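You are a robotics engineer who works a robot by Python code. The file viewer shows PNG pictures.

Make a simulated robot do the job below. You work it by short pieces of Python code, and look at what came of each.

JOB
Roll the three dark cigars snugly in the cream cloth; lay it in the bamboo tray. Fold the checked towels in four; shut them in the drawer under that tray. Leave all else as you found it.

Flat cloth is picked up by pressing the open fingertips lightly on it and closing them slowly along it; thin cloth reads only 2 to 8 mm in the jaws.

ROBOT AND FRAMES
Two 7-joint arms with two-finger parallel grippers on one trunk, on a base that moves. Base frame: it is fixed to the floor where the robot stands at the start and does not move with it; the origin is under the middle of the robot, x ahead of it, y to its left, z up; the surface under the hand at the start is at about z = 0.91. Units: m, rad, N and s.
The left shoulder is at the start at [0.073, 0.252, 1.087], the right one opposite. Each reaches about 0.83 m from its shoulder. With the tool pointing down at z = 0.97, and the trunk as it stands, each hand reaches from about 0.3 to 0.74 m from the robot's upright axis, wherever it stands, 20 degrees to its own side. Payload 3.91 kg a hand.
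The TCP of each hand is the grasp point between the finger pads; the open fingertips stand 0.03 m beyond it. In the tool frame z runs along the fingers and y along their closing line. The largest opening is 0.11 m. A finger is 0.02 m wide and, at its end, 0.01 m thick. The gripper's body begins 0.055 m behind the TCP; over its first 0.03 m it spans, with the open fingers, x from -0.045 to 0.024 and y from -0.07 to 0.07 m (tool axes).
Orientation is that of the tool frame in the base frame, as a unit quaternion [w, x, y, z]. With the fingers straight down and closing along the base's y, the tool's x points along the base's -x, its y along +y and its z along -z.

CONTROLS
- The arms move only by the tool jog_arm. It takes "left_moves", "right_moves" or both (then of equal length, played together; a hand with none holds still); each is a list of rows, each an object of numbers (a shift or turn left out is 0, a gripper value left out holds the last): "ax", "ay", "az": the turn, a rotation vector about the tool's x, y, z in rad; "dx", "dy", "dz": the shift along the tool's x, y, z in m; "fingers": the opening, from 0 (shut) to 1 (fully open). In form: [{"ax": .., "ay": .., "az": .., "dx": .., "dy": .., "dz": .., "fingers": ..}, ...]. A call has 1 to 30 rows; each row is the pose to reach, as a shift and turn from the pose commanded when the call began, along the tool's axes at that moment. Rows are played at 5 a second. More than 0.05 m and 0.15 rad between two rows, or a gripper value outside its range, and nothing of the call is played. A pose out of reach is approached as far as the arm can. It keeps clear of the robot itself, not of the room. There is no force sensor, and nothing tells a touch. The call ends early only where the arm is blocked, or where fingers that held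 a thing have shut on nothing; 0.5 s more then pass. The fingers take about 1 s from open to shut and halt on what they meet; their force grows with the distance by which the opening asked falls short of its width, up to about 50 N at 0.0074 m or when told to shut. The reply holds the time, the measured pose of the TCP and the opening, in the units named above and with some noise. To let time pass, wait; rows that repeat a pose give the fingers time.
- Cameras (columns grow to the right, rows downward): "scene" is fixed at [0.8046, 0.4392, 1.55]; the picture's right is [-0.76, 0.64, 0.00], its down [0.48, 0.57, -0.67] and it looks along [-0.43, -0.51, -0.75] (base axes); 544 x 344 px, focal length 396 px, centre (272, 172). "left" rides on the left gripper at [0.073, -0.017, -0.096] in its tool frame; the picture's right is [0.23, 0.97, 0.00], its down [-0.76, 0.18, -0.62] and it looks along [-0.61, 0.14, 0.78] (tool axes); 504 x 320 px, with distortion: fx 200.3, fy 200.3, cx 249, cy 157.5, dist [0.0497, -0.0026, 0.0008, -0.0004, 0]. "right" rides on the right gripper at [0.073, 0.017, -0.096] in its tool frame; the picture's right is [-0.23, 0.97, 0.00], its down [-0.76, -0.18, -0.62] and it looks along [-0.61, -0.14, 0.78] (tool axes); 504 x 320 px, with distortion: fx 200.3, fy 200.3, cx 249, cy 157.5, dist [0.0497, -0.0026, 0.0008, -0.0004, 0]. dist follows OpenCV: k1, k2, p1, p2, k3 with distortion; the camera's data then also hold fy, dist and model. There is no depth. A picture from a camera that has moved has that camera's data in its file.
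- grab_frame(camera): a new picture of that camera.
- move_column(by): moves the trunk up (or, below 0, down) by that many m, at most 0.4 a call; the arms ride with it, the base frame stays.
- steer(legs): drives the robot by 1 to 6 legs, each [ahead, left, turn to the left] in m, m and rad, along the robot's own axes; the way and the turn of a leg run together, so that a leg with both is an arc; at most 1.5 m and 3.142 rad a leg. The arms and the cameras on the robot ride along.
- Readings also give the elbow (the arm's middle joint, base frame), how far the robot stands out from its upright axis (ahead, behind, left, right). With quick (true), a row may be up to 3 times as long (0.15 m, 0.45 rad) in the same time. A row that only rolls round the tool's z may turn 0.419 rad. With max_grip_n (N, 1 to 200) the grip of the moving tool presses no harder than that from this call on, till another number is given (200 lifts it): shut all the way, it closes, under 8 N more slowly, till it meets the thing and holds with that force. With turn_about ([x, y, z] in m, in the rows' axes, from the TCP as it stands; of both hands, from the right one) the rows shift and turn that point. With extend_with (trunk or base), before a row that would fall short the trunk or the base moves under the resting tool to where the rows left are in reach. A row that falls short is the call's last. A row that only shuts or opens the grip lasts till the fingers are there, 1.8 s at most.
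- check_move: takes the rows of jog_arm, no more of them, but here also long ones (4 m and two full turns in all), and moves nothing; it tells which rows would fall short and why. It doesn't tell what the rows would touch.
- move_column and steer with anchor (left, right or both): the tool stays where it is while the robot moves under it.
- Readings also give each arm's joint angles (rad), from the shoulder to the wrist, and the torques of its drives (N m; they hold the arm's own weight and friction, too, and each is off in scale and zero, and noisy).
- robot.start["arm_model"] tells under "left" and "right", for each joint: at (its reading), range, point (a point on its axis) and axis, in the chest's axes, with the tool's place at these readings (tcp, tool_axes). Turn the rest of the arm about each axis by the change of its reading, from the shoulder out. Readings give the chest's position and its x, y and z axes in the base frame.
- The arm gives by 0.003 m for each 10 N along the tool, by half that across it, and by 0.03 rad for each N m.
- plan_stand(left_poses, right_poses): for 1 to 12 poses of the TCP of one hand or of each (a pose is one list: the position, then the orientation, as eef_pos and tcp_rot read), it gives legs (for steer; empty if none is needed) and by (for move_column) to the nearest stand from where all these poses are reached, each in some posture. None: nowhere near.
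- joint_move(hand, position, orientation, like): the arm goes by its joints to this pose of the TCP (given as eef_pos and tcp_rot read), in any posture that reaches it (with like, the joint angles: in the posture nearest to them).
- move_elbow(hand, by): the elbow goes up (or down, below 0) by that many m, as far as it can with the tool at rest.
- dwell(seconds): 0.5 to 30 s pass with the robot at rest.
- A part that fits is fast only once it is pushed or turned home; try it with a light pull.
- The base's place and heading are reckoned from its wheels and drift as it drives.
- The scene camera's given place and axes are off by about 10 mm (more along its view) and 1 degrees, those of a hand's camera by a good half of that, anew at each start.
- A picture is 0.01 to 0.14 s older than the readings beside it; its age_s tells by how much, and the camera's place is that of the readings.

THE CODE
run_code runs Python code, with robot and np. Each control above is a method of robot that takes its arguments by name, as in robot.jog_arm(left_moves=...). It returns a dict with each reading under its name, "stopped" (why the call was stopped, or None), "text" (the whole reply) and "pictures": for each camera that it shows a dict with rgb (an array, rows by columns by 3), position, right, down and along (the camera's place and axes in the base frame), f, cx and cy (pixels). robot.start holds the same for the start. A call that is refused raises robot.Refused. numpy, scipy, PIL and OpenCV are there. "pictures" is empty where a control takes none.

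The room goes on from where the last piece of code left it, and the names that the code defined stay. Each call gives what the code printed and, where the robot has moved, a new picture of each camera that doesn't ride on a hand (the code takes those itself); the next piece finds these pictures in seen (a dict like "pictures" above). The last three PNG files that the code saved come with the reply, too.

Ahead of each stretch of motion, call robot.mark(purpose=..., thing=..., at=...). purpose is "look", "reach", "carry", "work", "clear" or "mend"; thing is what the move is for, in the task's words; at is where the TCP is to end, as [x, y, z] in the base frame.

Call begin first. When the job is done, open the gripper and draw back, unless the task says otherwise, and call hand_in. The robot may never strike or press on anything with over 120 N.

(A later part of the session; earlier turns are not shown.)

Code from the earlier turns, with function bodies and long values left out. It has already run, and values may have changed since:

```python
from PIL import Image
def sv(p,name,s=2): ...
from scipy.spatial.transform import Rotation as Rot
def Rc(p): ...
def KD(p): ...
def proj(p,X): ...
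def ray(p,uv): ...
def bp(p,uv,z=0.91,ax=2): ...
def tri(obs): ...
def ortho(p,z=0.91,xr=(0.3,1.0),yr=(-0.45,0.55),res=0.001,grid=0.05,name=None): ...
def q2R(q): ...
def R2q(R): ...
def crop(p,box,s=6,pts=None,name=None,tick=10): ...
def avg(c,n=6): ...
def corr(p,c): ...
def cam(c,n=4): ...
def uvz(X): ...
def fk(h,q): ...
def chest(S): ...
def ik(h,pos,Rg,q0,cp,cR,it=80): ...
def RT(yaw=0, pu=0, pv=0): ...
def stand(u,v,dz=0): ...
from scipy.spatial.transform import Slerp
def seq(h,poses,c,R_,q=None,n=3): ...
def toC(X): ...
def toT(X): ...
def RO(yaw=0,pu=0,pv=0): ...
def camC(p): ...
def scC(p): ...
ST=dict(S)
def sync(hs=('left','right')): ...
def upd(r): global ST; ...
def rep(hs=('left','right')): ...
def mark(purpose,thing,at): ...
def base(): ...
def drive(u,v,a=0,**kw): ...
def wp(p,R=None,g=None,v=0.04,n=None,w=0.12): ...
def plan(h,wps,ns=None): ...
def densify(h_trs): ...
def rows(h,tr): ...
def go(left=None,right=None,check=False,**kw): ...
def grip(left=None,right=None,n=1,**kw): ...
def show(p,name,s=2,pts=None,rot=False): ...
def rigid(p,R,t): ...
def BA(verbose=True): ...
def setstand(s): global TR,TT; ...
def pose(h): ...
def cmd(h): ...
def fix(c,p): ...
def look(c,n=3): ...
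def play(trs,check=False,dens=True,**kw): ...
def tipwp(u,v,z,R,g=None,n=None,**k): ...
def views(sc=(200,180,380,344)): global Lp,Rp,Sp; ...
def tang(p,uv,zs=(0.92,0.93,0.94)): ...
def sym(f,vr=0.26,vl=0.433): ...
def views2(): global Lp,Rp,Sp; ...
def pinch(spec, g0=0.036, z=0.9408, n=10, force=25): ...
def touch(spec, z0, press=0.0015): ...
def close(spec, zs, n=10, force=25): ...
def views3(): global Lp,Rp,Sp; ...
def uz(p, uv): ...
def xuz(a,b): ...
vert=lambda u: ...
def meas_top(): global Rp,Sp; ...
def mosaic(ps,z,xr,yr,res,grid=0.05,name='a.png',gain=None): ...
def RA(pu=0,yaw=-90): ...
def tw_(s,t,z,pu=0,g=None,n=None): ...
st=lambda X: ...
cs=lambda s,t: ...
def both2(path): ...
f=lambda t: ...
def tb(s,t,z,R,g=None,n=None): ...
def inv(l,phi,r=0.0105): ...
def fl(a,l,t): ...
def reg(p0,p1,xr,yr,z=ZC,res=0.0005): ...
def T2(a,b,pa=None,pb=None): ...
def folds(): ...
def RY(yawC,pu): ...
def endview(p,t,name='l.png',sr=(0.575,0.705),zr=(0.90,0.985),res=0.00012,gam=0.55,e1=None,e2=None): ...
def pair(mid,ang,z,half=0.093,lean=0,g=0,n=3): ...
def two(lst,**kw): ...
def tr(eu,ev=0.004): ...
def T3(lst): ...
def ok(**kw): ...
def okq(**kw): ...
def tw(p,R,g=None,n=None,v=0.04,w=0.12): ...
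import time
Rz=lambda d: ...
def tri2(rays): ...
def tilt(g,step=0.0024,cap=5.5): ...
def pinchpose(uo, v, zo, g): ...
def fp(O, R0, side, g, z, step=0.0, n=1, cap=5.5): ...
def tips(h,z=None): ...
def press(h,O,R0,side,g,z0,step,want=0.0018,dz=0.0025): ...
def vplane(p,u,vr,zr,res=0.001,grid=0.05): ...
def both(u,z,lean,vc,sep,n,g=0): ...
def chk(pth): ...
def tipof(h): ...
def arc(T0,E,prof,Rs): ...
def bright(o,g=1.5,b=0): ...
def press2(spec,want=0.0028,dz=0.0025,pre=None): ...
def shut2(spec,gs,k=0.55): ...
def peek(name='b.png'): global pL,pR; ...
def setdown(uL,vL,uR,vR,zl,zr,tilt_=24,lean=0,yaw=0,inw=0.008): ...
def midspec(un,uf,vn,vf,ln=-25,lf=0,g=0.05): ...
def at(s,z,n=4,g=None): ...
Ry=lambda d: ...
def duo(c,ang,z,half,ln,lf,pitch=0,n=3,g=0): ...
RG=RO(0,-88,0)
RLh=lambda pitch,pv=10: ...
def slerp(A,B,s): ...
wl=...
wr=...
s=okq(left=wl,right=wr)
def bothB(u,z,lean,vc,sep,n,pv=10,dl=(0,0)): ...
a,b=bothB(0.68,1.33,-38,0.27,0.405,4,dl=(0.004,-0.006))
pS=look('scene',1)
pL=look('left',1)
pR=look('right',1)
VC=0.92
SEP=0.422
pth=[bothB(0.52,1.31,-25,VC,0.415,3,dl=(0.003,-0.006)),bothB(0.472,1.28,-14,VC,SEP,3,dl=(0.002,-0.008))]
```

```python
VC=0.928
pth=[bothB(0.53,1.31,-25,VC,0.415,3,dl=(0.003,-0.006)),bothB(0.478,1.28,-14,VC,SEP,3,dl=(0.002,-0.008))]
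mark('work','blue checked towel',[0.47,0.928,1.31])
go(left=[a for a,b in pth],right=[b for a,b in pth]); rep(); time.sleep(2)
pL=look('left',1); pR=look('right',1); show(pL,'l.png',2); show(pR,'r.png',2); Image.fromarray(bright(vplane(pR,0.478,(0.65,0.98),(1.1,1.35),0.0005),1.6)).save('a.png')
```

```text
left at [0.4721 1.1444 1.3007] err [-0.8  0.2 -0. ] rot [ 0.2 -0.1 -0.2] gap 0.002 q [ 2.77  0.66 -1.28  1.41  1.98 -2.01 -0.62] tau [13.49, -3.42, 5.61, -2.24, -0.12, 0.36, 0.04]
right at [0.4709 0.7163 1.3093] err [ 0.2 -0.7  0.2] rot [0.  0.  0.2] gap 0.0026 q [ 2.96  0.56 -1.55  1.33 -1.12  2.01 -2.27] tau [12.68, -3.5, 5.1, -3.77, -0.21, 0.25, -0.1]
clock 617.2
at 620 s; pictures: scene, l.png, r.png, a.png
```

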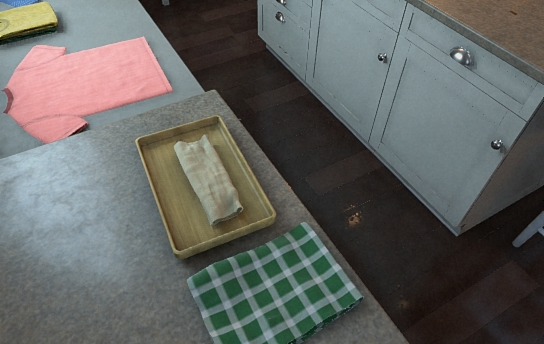

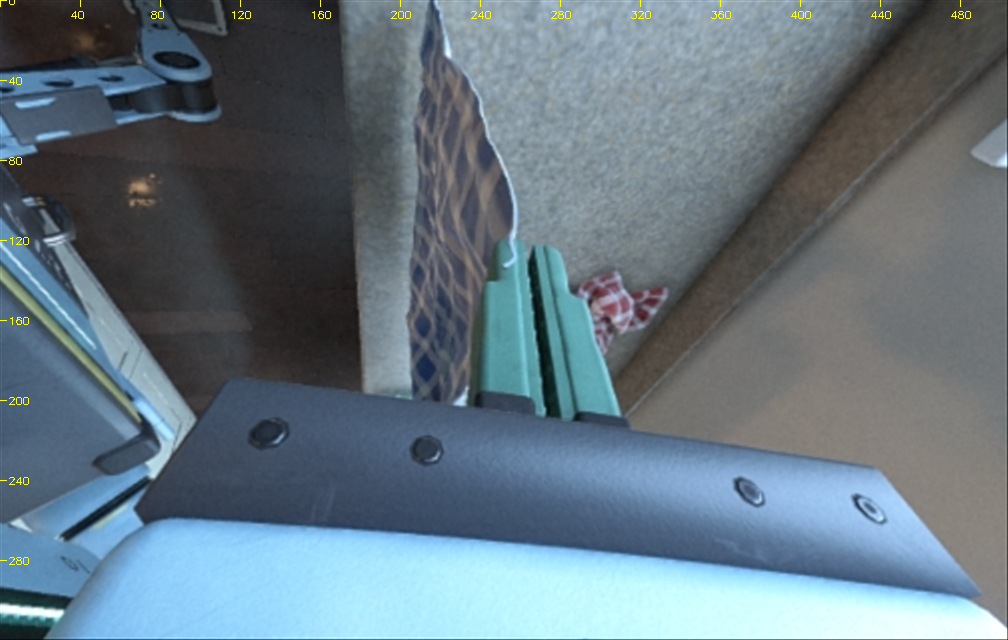

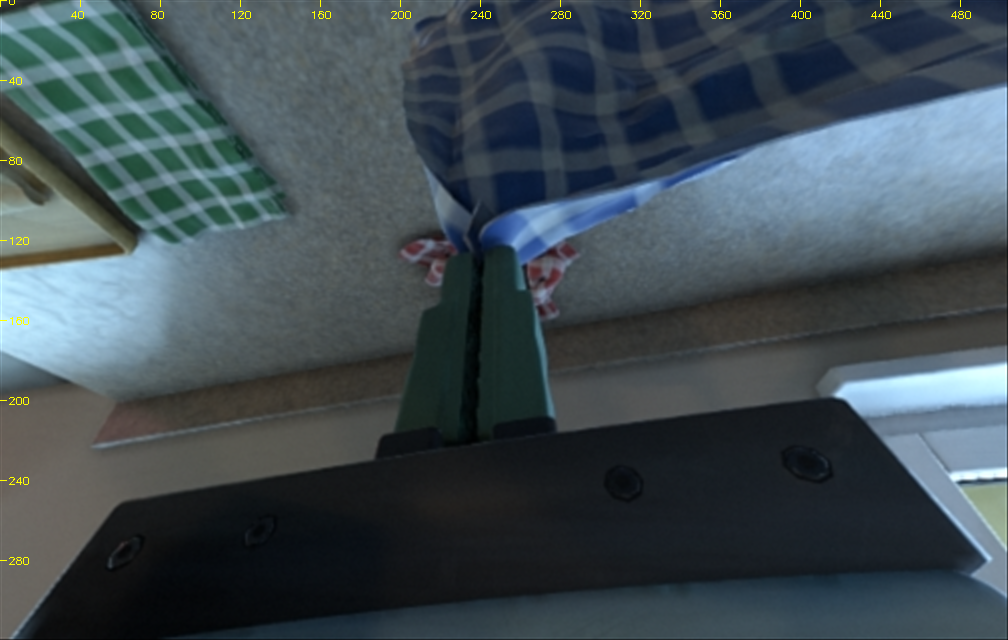

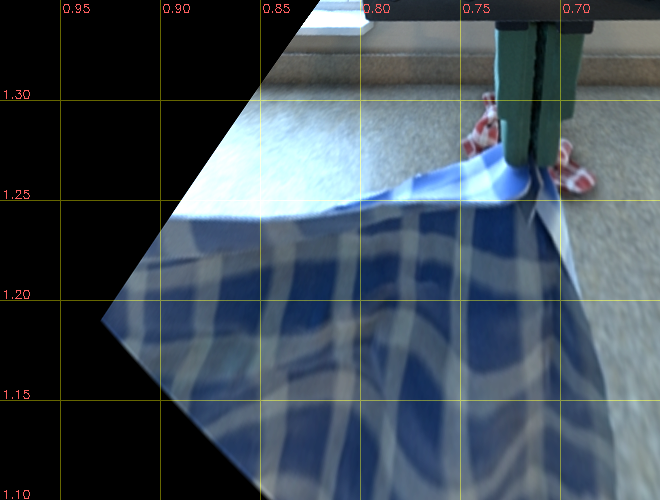

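```python
SEP=0.427
P=[(0.495,1.25,-14,3),(0.54,1.205,-15,3),(0.60,1.15,-15,4),(0.66,1.095,-16,4),(0.692,1.058,-17,3),(0.635,1.005,-12,4),(0.575,0.958,-8,4)]
pth=[bothB(u,z,l,VC,SEP,n,dl=(0.003,-0.007)) for u,z,l,n in P]
s=chk(pth); print(s)
if s=='OK':
    mark('work','blue checked towel',[0.57,0.928,0.988])
    go(left=[a for a,b in pth],right=[b for a,b in pth]); rep()
    pL=look('left'); pR=look('right'); show(pL,'l.png',2); show(pR,'r.png',2)
    mosaic([pL,pR],0.916,(0.42,0.76),(0.64,1.22),0.0007,0.05,'a.png')
```

```text
OK
left at [0.5734 1.1473 0.9802] err [-0.5  0.6 -0.1] rot [-0.   0.2 -0. ] gap 0.002 q [ 2.2   0.8  -1.48  1.66  1.66 -1.5  -0.71] tau [17.51, -1.4, 8.16, -0.73, -0.11, 0.18, 0.01]
right at [0.5715 0.7136 0.9884] err [ 0.7 -0.9  0.7] rot [-0.1 -0.1 -0.2] gap 0.0026 q [ 2.44  0.69 -1.77  1.64 -1.43  1.49 -2.21] tau [18.76, -1.28, 7.31, -1.96, -0.13, 0.39, 0.02]
clock 626.0
at 626 s; pictures: scene, l.png, r.png, a.png
```

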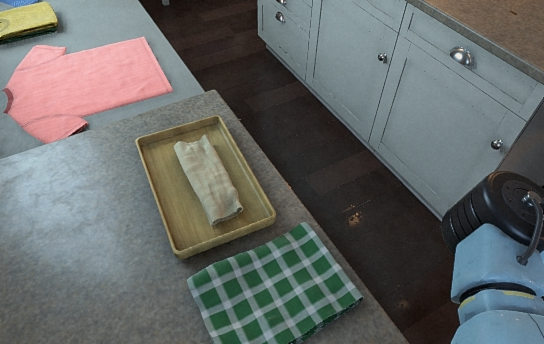

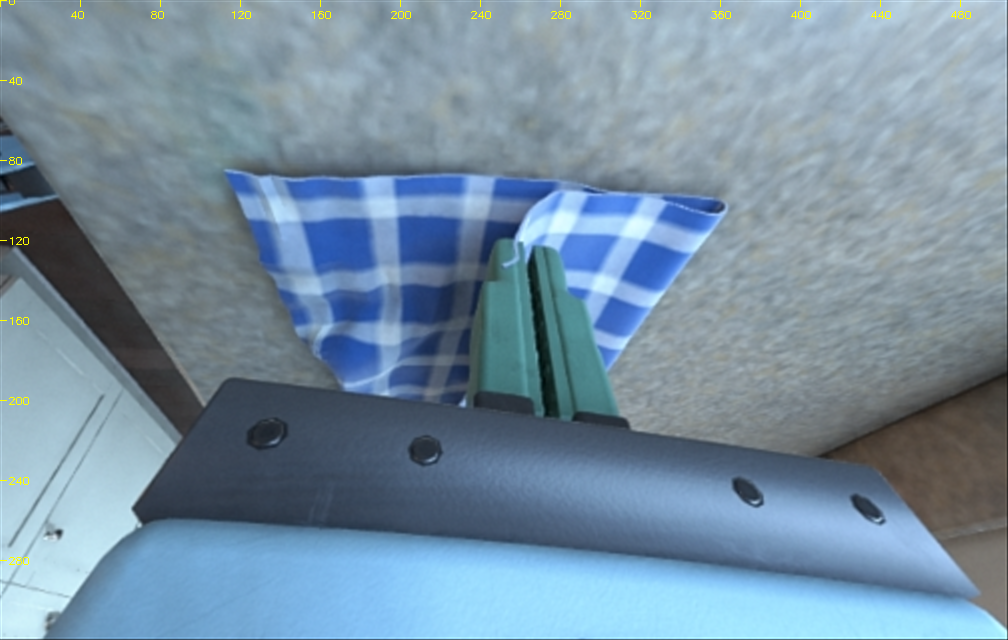

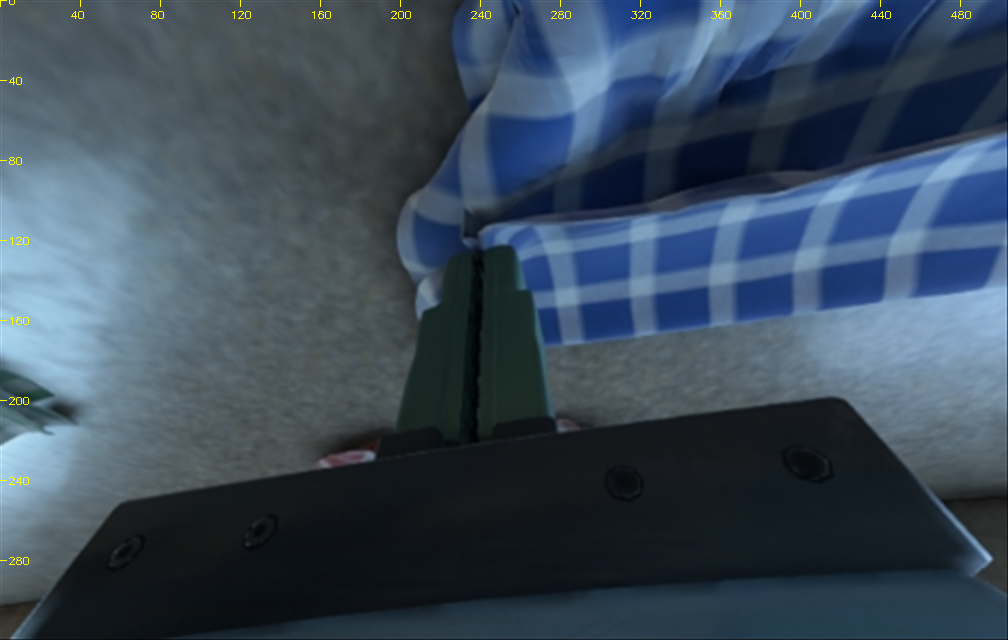

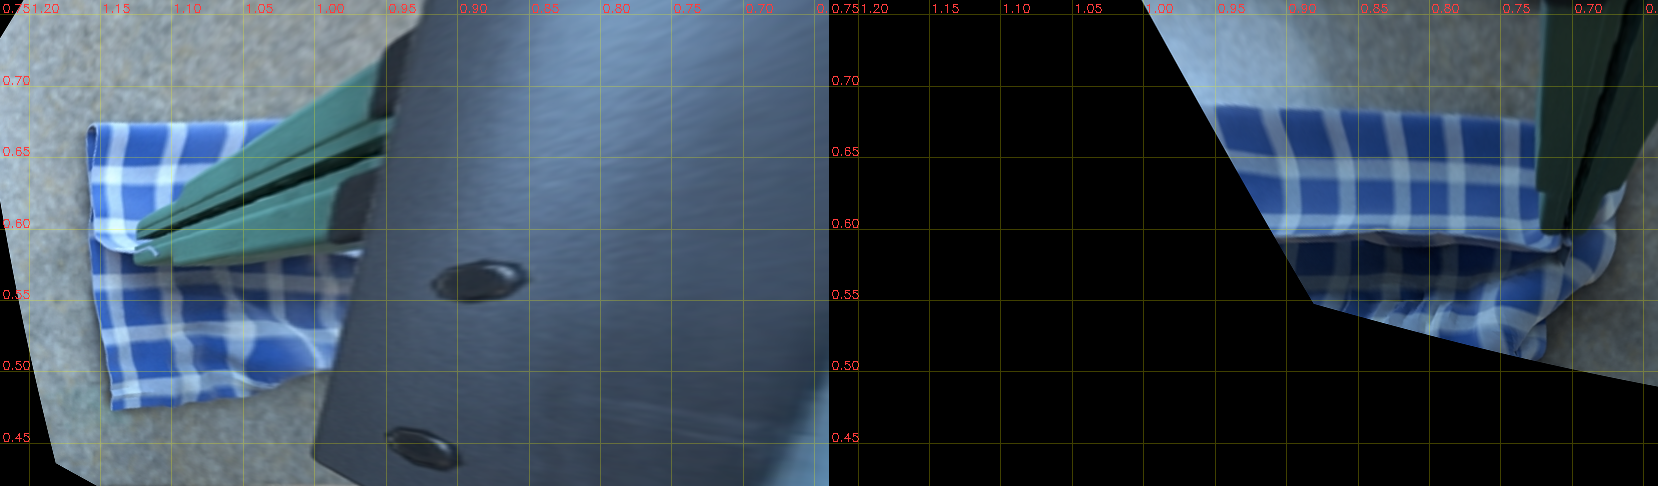

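```python
mark('look','blue checked towel',[0.585,0.714,0.99])
go(right=[tw([0.575,VC-SEP/2,0.962],RO(0,22,0),0,n=4)])
pR=look('right'); show(pR,'r.png',2); Image.fromarray(bright(ortho(pR,0.916,(0.42,0.72),(0.62,1.0),0.0004,0.05),1.5)).save('a.png')
```

```text
at 627 s; pictures: scene, r.png, a.png
```

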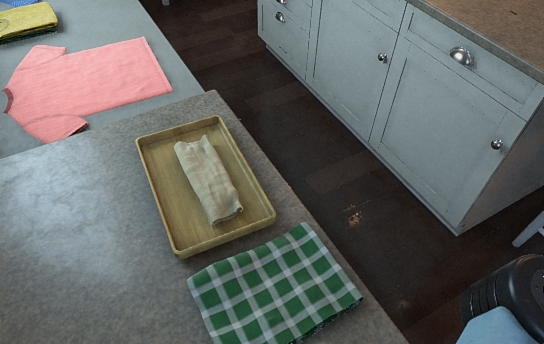

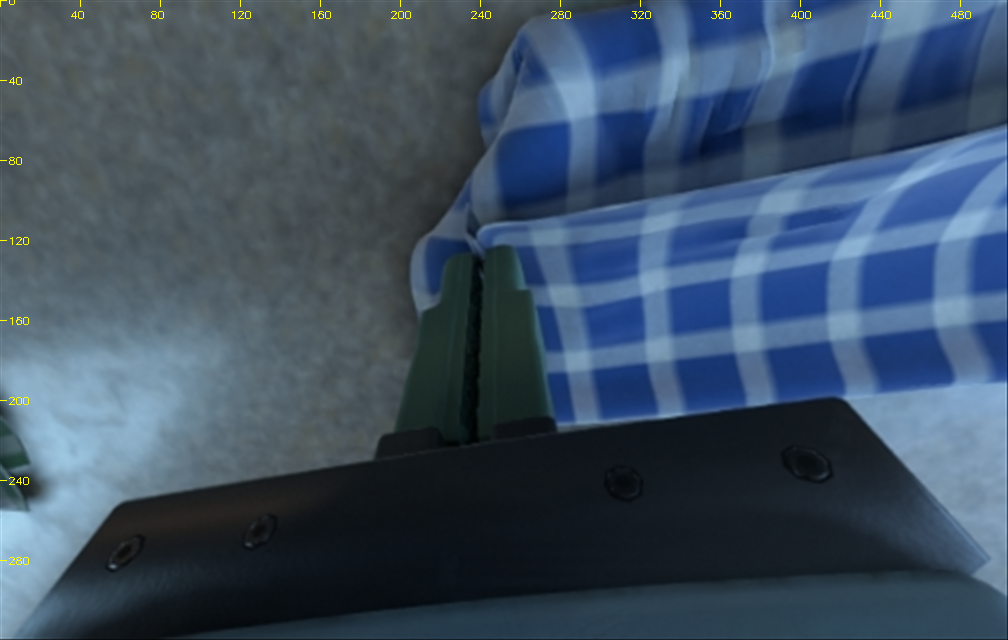

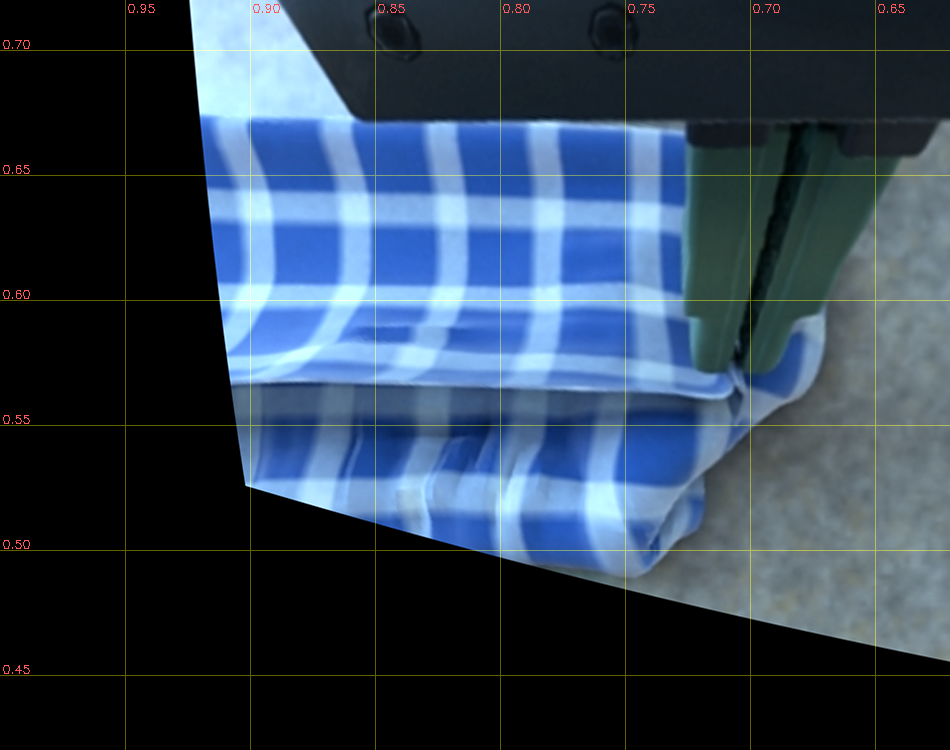

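```python
P=[(0.56,1.05,0,4),(0.52,1.17,-8,4),(0.485,1.275,-14,4)]
pth=[bothB(u,z,l,VC,SEP,n,dl=(0.003,-0.007)) for u,z,l,n in P]
s=chk(pth); print(s)
if s=='OK':
    mark('mend','blue checked towel',[0.378,0.928,1.305])
    go(left=[a for a,b in pth],right=[b for a,b in pth])
    drive(-0.105,0.928,0.0); time.sleep(2); rep()
    pL=look('left',1); pR=look('right',1); show(pL,'l.png',2); Image.fromarray(bright(crop(pR,(120,0,400,160),4),1.8)).save('r.png')
```

```text
OK
base [-0.1049  0.9245  0.0013]
left at [0.3716 1.1501 1.2964] err [0. 0. 0.] rot [0. 0. 0.] gap 0.002 q [ 2.76  0.65 -1.28  1.4   1.96 -2.01 -0.64] tau [14.11, -3.28, 5.4, -2.54, -0.28, 0.13, -0.01]
right at [0.3742 0.7163 1.3039] err [0. 0. 0.] rot [0. 0. 0.] gap 0.0026 q [ 2.94  0.56 -1.54  1.33 -1.14  2.01 -2.28] tau [13.43, -1.79, 4.99, -3.23, -0.26, 0.38, -0.03]
clock 632.6
at 635 s; pictures: scene, l.png, r.png
```

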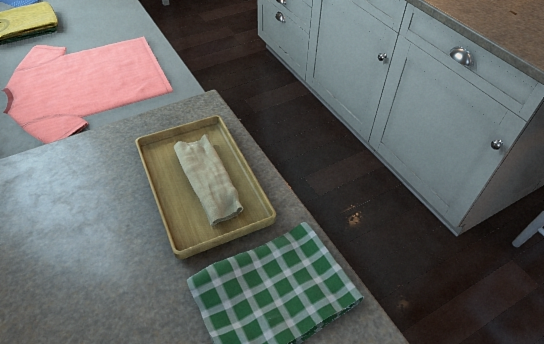

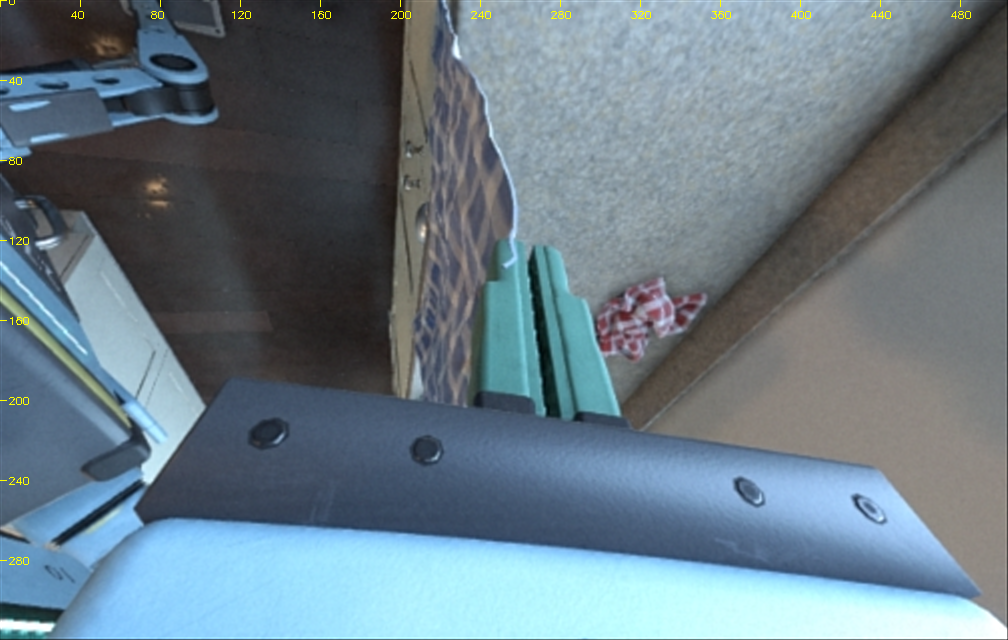

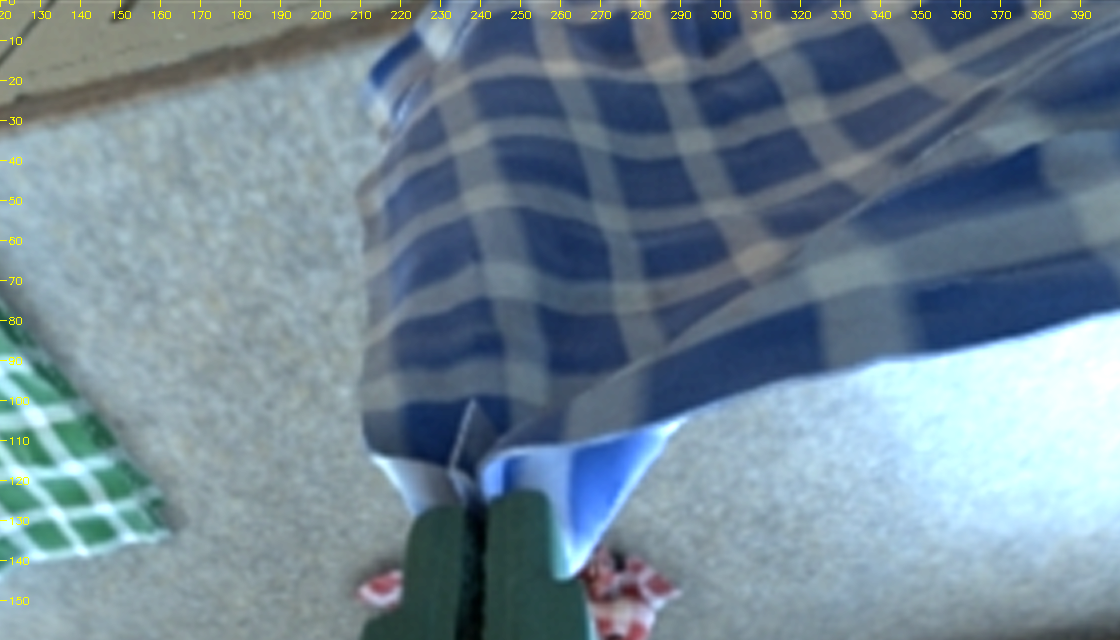

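```python
VC=0.93
P=[(0.368,1.17,-6,4),(0.372,1.06,-2,4),(0.46,1.03,-4,4),(0.57,1.035,-14,5),(0.65,1.055,-26,4),(0.695,1.06,-34,3),(0.635,1.005,-22,4),(0.565,0.958,-6,4)]
pth=[bothB(u,z,l,VC,SEP,n,dl=(0.003,-0.007)) for u,z,l,n in P]
s=chk(pth); print(s)
if s=='OK':
    mark('work','blue checked towel',[0.56,0.93,0.988])
    go(left=[a for a,b in pth],right=[b for a,b in pth]); rep()
    pL=look('left'); pR=look('right'); show(pL,'l.png',2); show(pR,'r.png',2)
    mosaic([pL,pR],0.916,(0.42,0.76),(0.64,1.22),0.0007,0.05,'a.png')
```

```text
OK
left at [0.5651 1.148  0.9813] err [ 0.2 -0.7  0.9] rot [-0.1  0.1  0.2] gap 0.002 q [ 2.19  0.51 -1.47  1.05  1.66 -1.56 -1.03] tau [20.73, -1.56, 7.06, 0.11, 0.09, 0.12, -0.02]
right at [0.5607 0.7159 0.9886] err [-1.2 -0.6  0.8] rot [-0.1  0.1  0.1] gap 0.0026 q [ 2.36  0.44 -1.75  1.08 -1.4   1.54 -2.52] tau [20.08, -0.67, 6.67, -1.95, -0.06, 0.33, 0.0]
clock 645.4
at 646 s; pictures: scene, l.png, r.png, a.png
```

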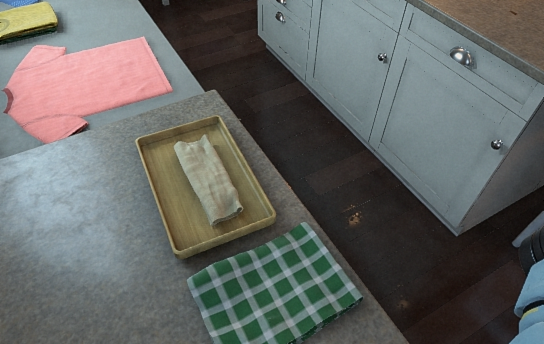

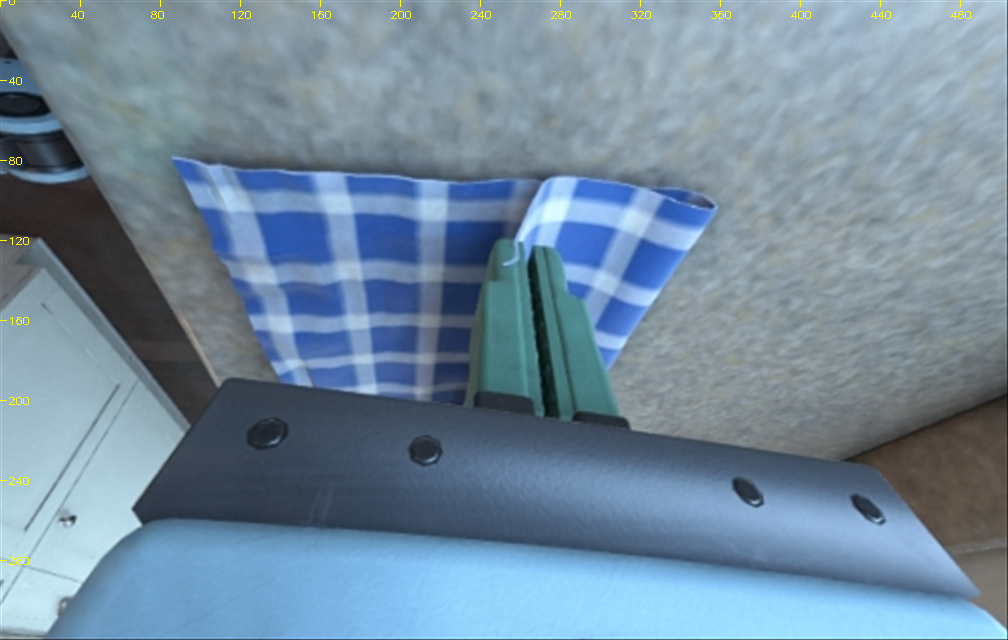

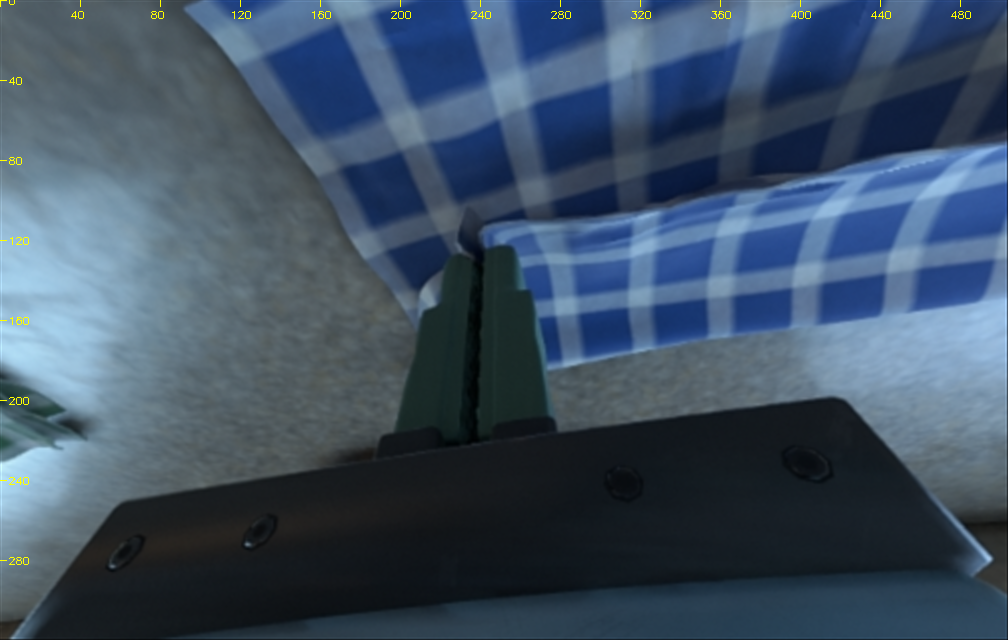

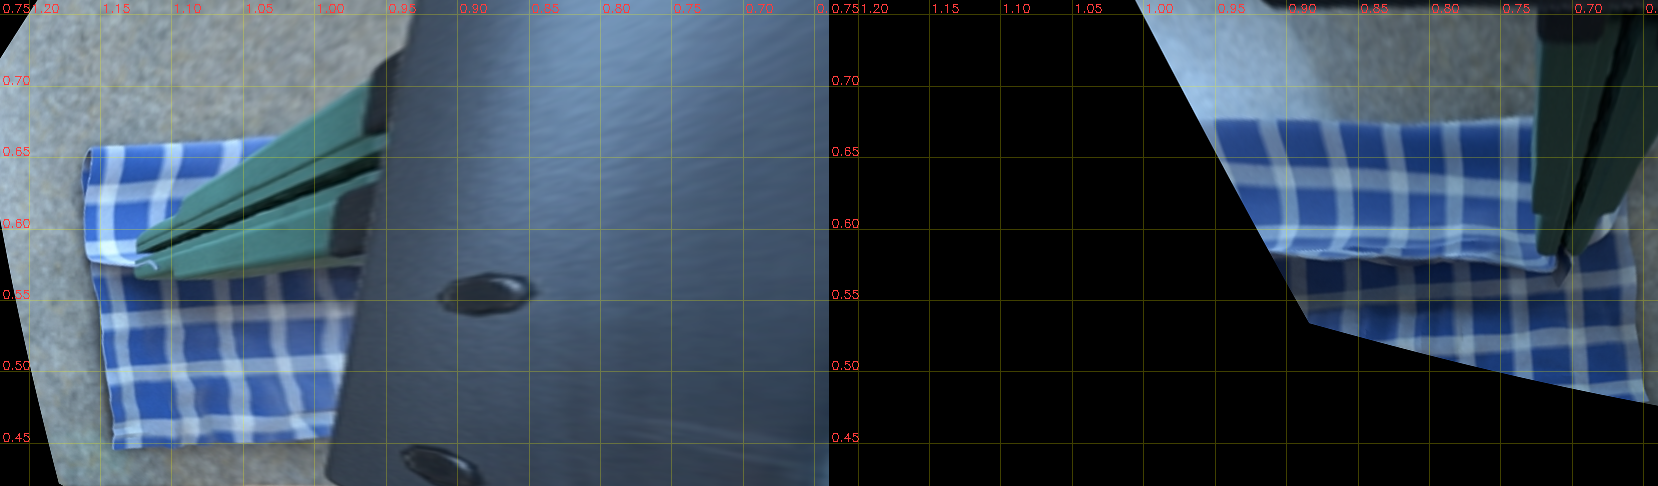

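```python
RLb=lambda pitch,pv=10: Rz(2.5)@RLh(pitch,pv)
wl=[tw([0.515,1.135,0.955],RLb(-20),0,n=3),tw([0.468,1.126,0.942],RLb(-30),0,n=3)]
wr=[tw([0.52,0.708,0.958],Rz(1)@RO(0,-18,6),0,n=3),tw([0.481,0.700,0.944],Rz(2.5)@RO(0,-26,14),0,n=3)]
s=okq(left=wl,right=wr); print(s)
if s=='OK':
    mark('work','blue checked towel',[0.46,0.913,0.97])
    go(left=wl,right=wr); rep()
    pL=look('left'); pR=look('right'); show(pL,'l.png',2); Image.fromarray(bright(crop(pR,(0,0,504,320),2),1.4)).save('r.png')
    mosaic([pL,pR],0.915,(0.40,0.70),(0.62,1.20),0.0007,0.05,'a.png')
```

```text
OK
left at [0.4533 1.1294 0.9677] err [ 0.3 -1.2  0.1] rot [-0.2 -0.2 -0.3] gap 0.002 q [ 2.16  0.91 -1.51  2.02  1.24 -1.27 -0.42] tau [15.35, -1.73, 8.37, -0.68, -0.46, 0.36, -0.03]
right at [0.467  0.7066 0.9712] err [-1.  -0.1  1.1] rot [-0.  -0.2  0. ] gap 0.0026 q [ 2.48  0.7  -1.88  1.89 -1.84  1.46 -1.93] tau [16.45, -1.73, 7.83, -1.62, -0.47, 0.45, 0.03]
clock 647.4
at 647 s; pictures: scene, l.png, r.png, a.png
```

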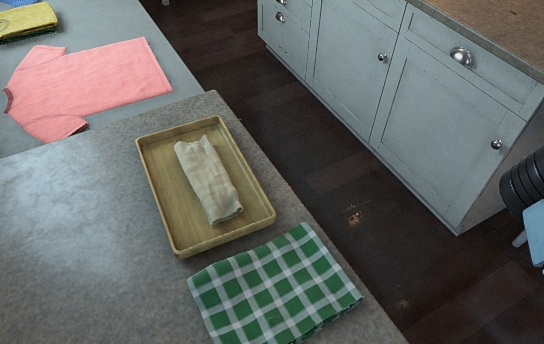

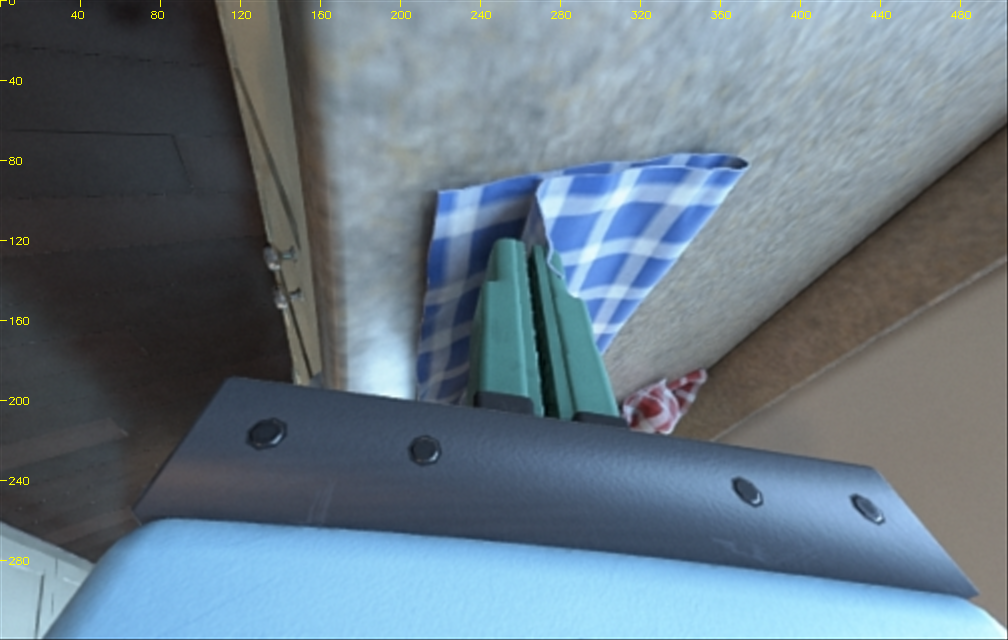

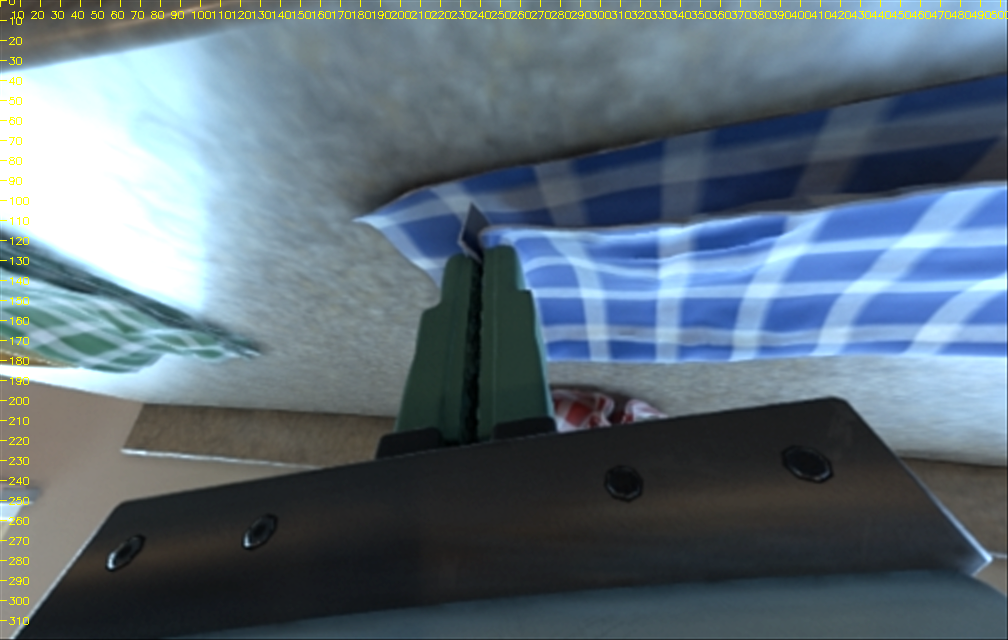

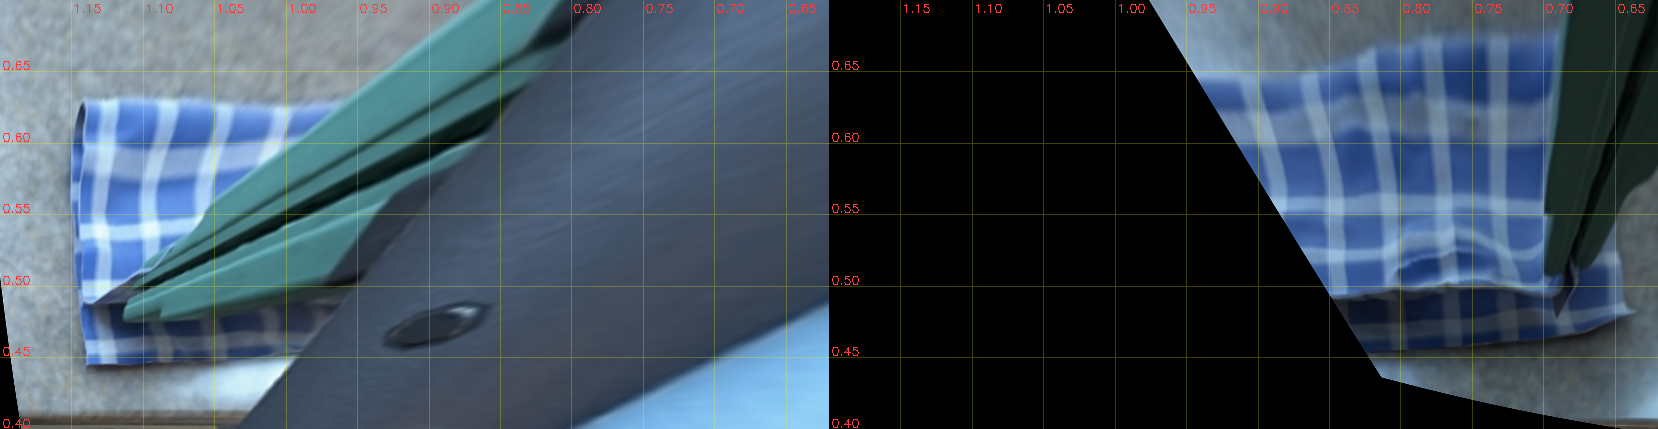

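```python
pR=look('right',8); Image.fromarray(bright(crop(pR,(200,80,400,160),7),1.5)).save('a.png'); pL=look('left',6); crop(pL,(215,70,315,160),9,name='b.png');
```

```text
at 647 s; pictures: a.png, b.png
```

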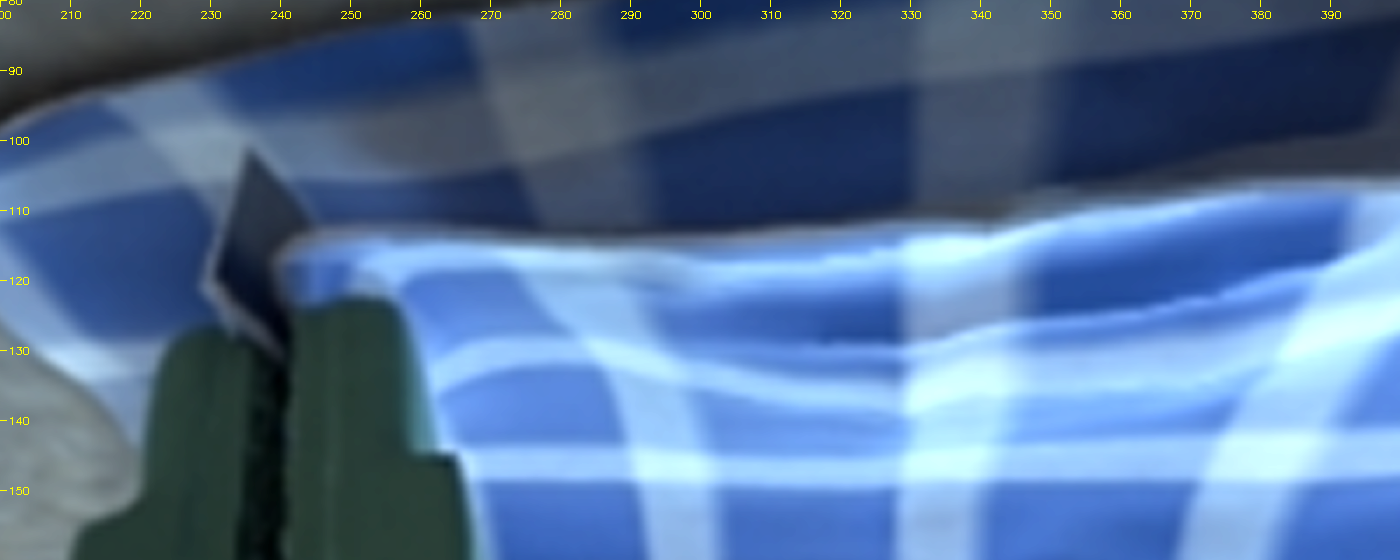

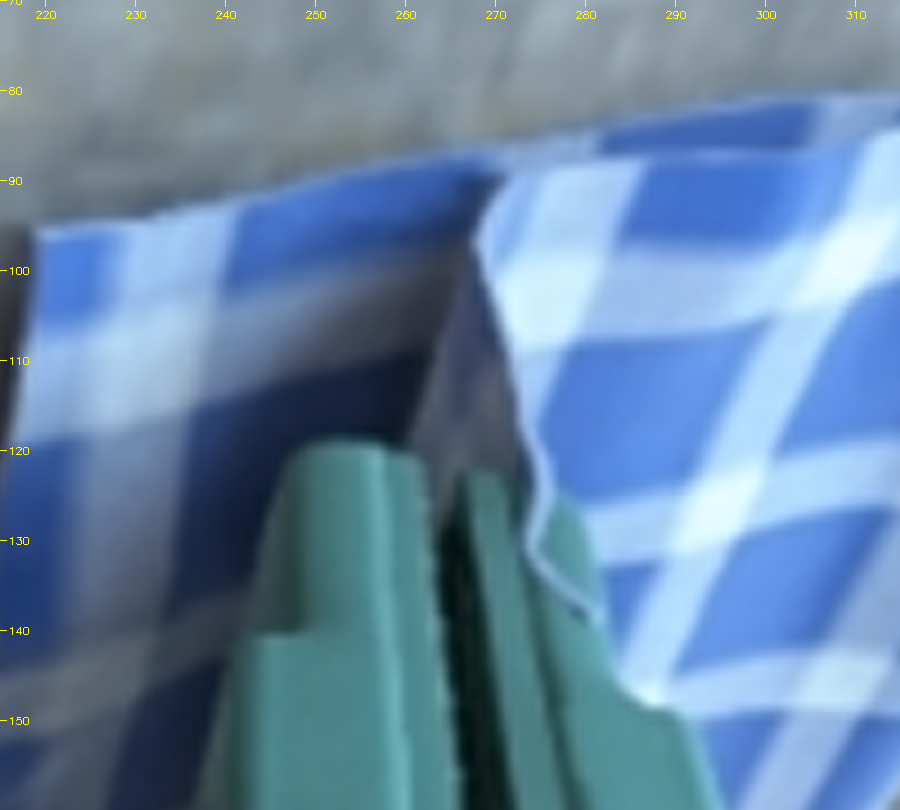

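```python
Rr=lambda t,l=-22: Rz(2.5)@RO(0,l,t)
wl=[tw([0.466,1.126,0.938],RLb(-34),0,n=3),tw([0.463,1.123,0.927],RLb(-38),0,n=3),tw([0.462,1.122,0.924],RLb(-40),0,n=2),tw([0.462,1.122,0.924],RLb(-40),0,n=2)]
wr=[tw([0.481,0.698,0.942],Rr(32),0,n=3),tw([0.479,0.705,0.925],Rr(32),0,n=3),tw([0.479,0.708,0.921],Rr(14),0,n=3),fp((0.479,0.708),Rr(0),-1,0,0.9155,n=2)]
s=okq(left=wl,right=wr); print(s)
if s=='OK':
    mark('work','blue checked towel',[0.455,0.913,0.947])
    go(left=wl,right=wr); rep(); peek()
```

```text
OK
left at [0.4437 1.1254 0.9465] err [ 0.9 -1.  -0.2] rot [0.1 0.  0. ] gap 0.002 q [ 2.11  0.95 -1.57  2.16  0.95 -1.2  -0.26] tau [14.94, -1.44, 8.01, -0.12, -0.66, 0.42, 0.01]
right at [0.4665 0.7066 0.9483] err [-1.3 -0.9  1.3] rot [ 0.1 -0.3 -0.1] gap 0.0026 q [ 2.4   0.81 -1.82  1.87 -1.73  1.28 -2.08] tau [14.76, -1.32, 7.37, -1.1, -0.11, -0.1, 0.18]
clock 650.1
at 650 s; pictures: scene, b.png
```

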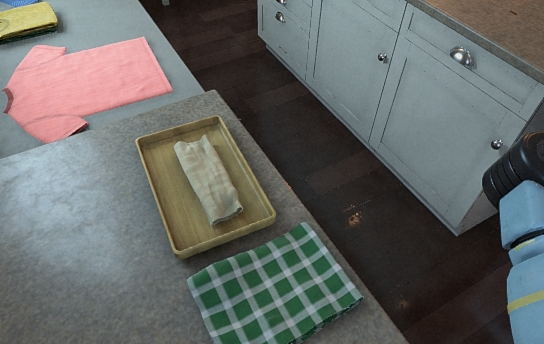

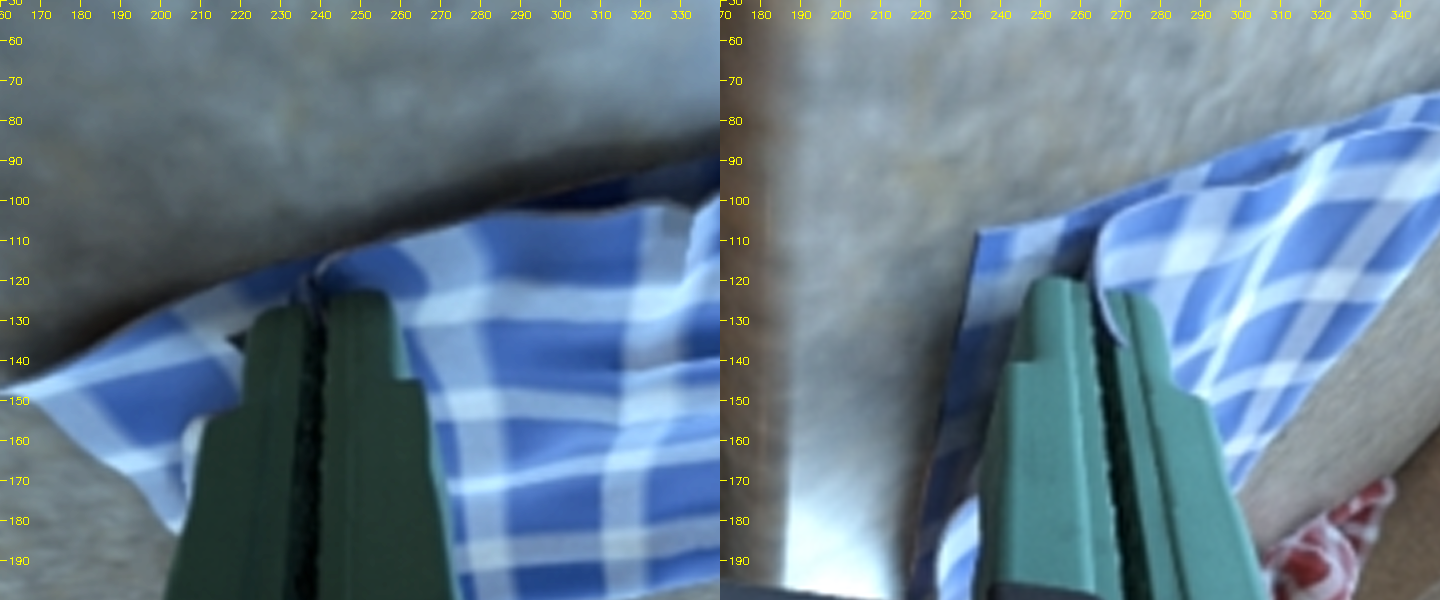

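```python
mark('clear','blue checked towel',[0.46,0.913,1.0])
gs=(0.006,0.013,0.02,0.027,0.034)
wr=[fp((0.479,0.708-g*1.15),Rr(0),-1,g,0.9158,0.0004) for g in gs]+[tw([0.479,0.686,0.95],Rr(0,-15),0.036,n=3)]
wl=[tw([0.460,1.122,0.927],RLb(-40),0.008,n=1),tw([0.456,1.122,0.930],RLb(-40),0.016,n=1),tw([0.448,1.122,0.930],RLb(-40),0.016,n=1),tw([0.438,1.122,0.929],RLb(-40),0.016,n=1),tw([0.428,1.122,0.932],RLb(-38),0.016,n=1),tw([0.45,1.122,0.98],RLb(-25),0.03,n=3)]
s=okq(left=wl,right=wr); print(s)
if s=='OK':
    go(left=wl,right=wr); peek(); show(pL,'l.png',2); show(pR,'r.png',2)
```

```text
OK
at 652 s; pictures: scene, b.png, l.png, r.png
```

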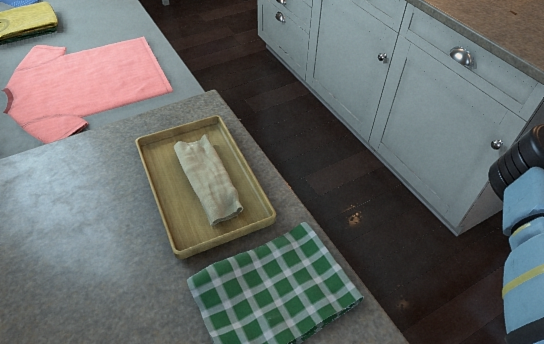

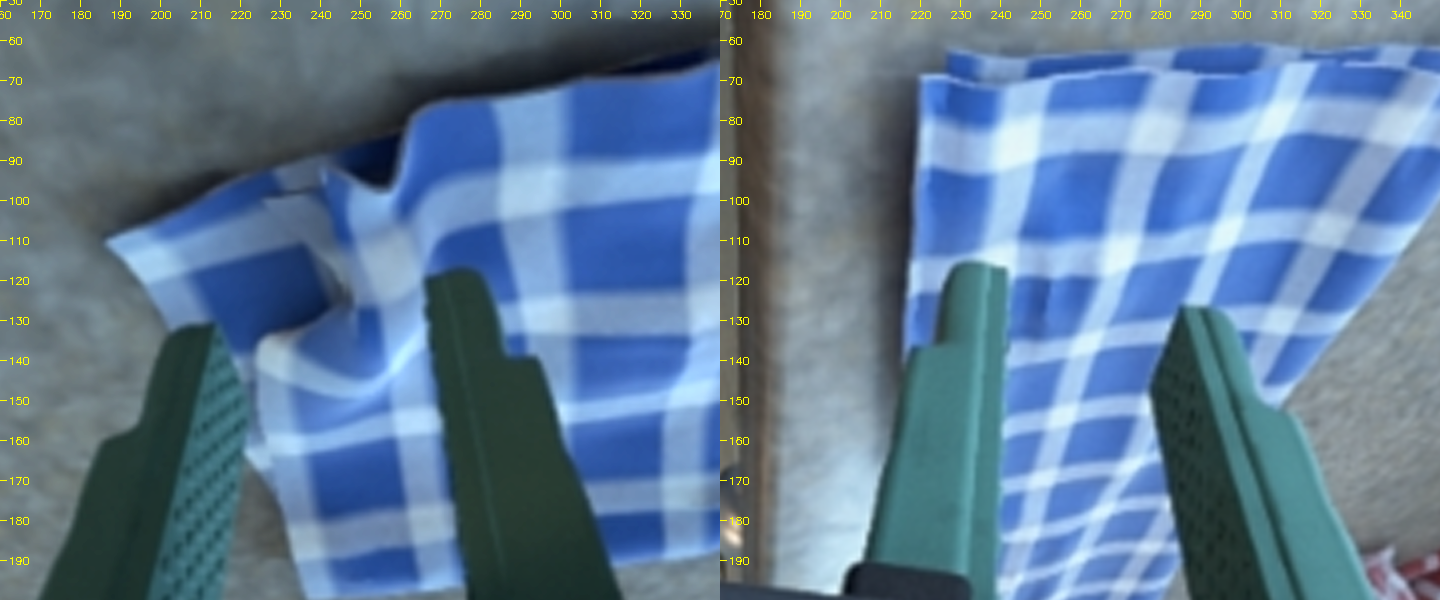

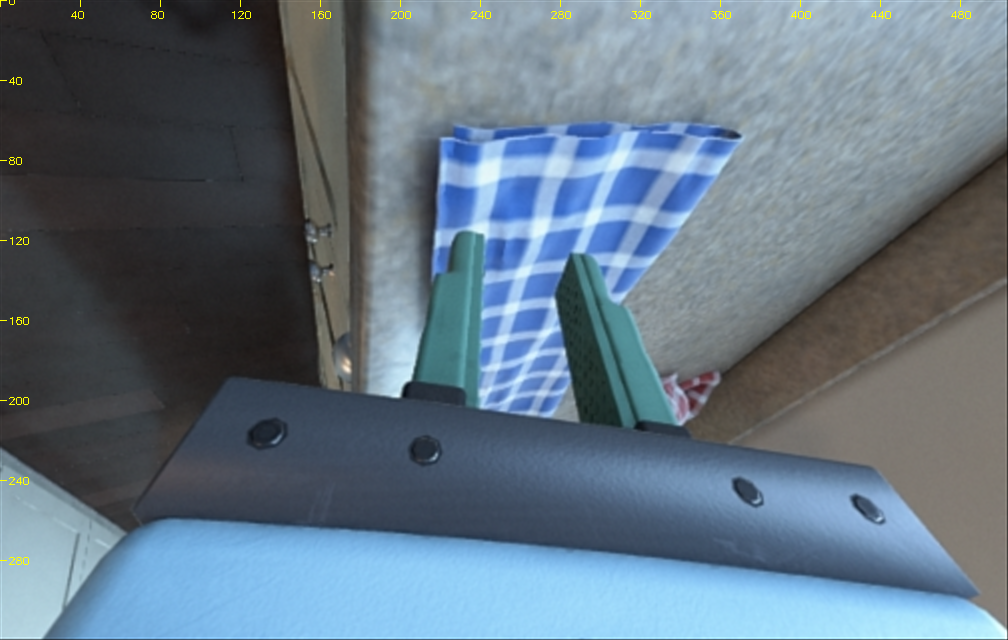

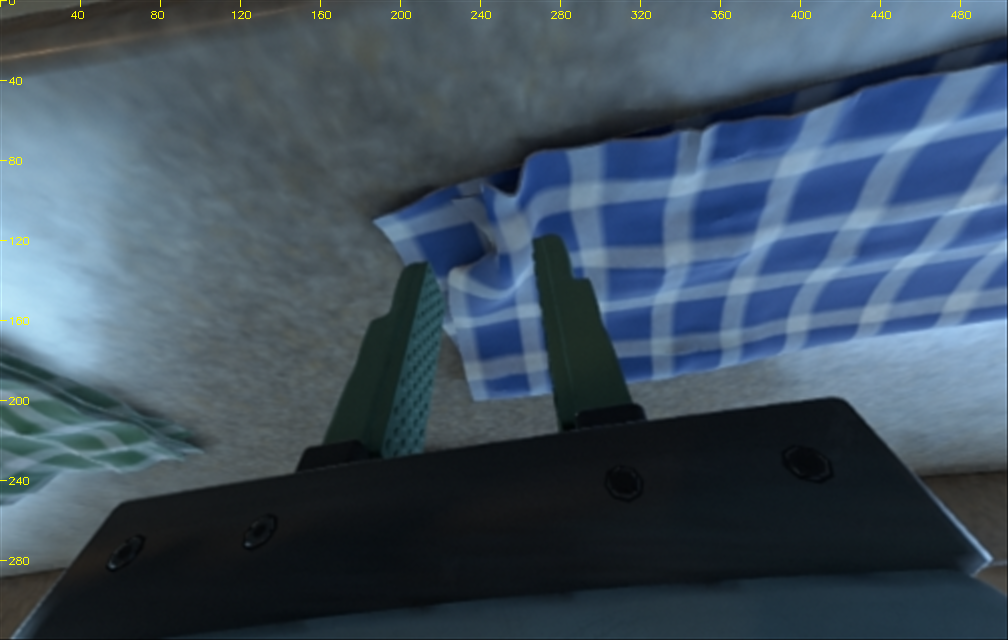

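```python
pR=look('right',8); Image.fromarray(bright(crop(pR,(180,65,300,165),9),1.4)).save('a.png')
Image.fromarray(bright(ortho(pR,0.918,(0.44,0.56),(0.62,0.78),0.0002,0.01),1.4)).save('b.png')
```

```text
at 652 s; pictures: a.png, b.png
```

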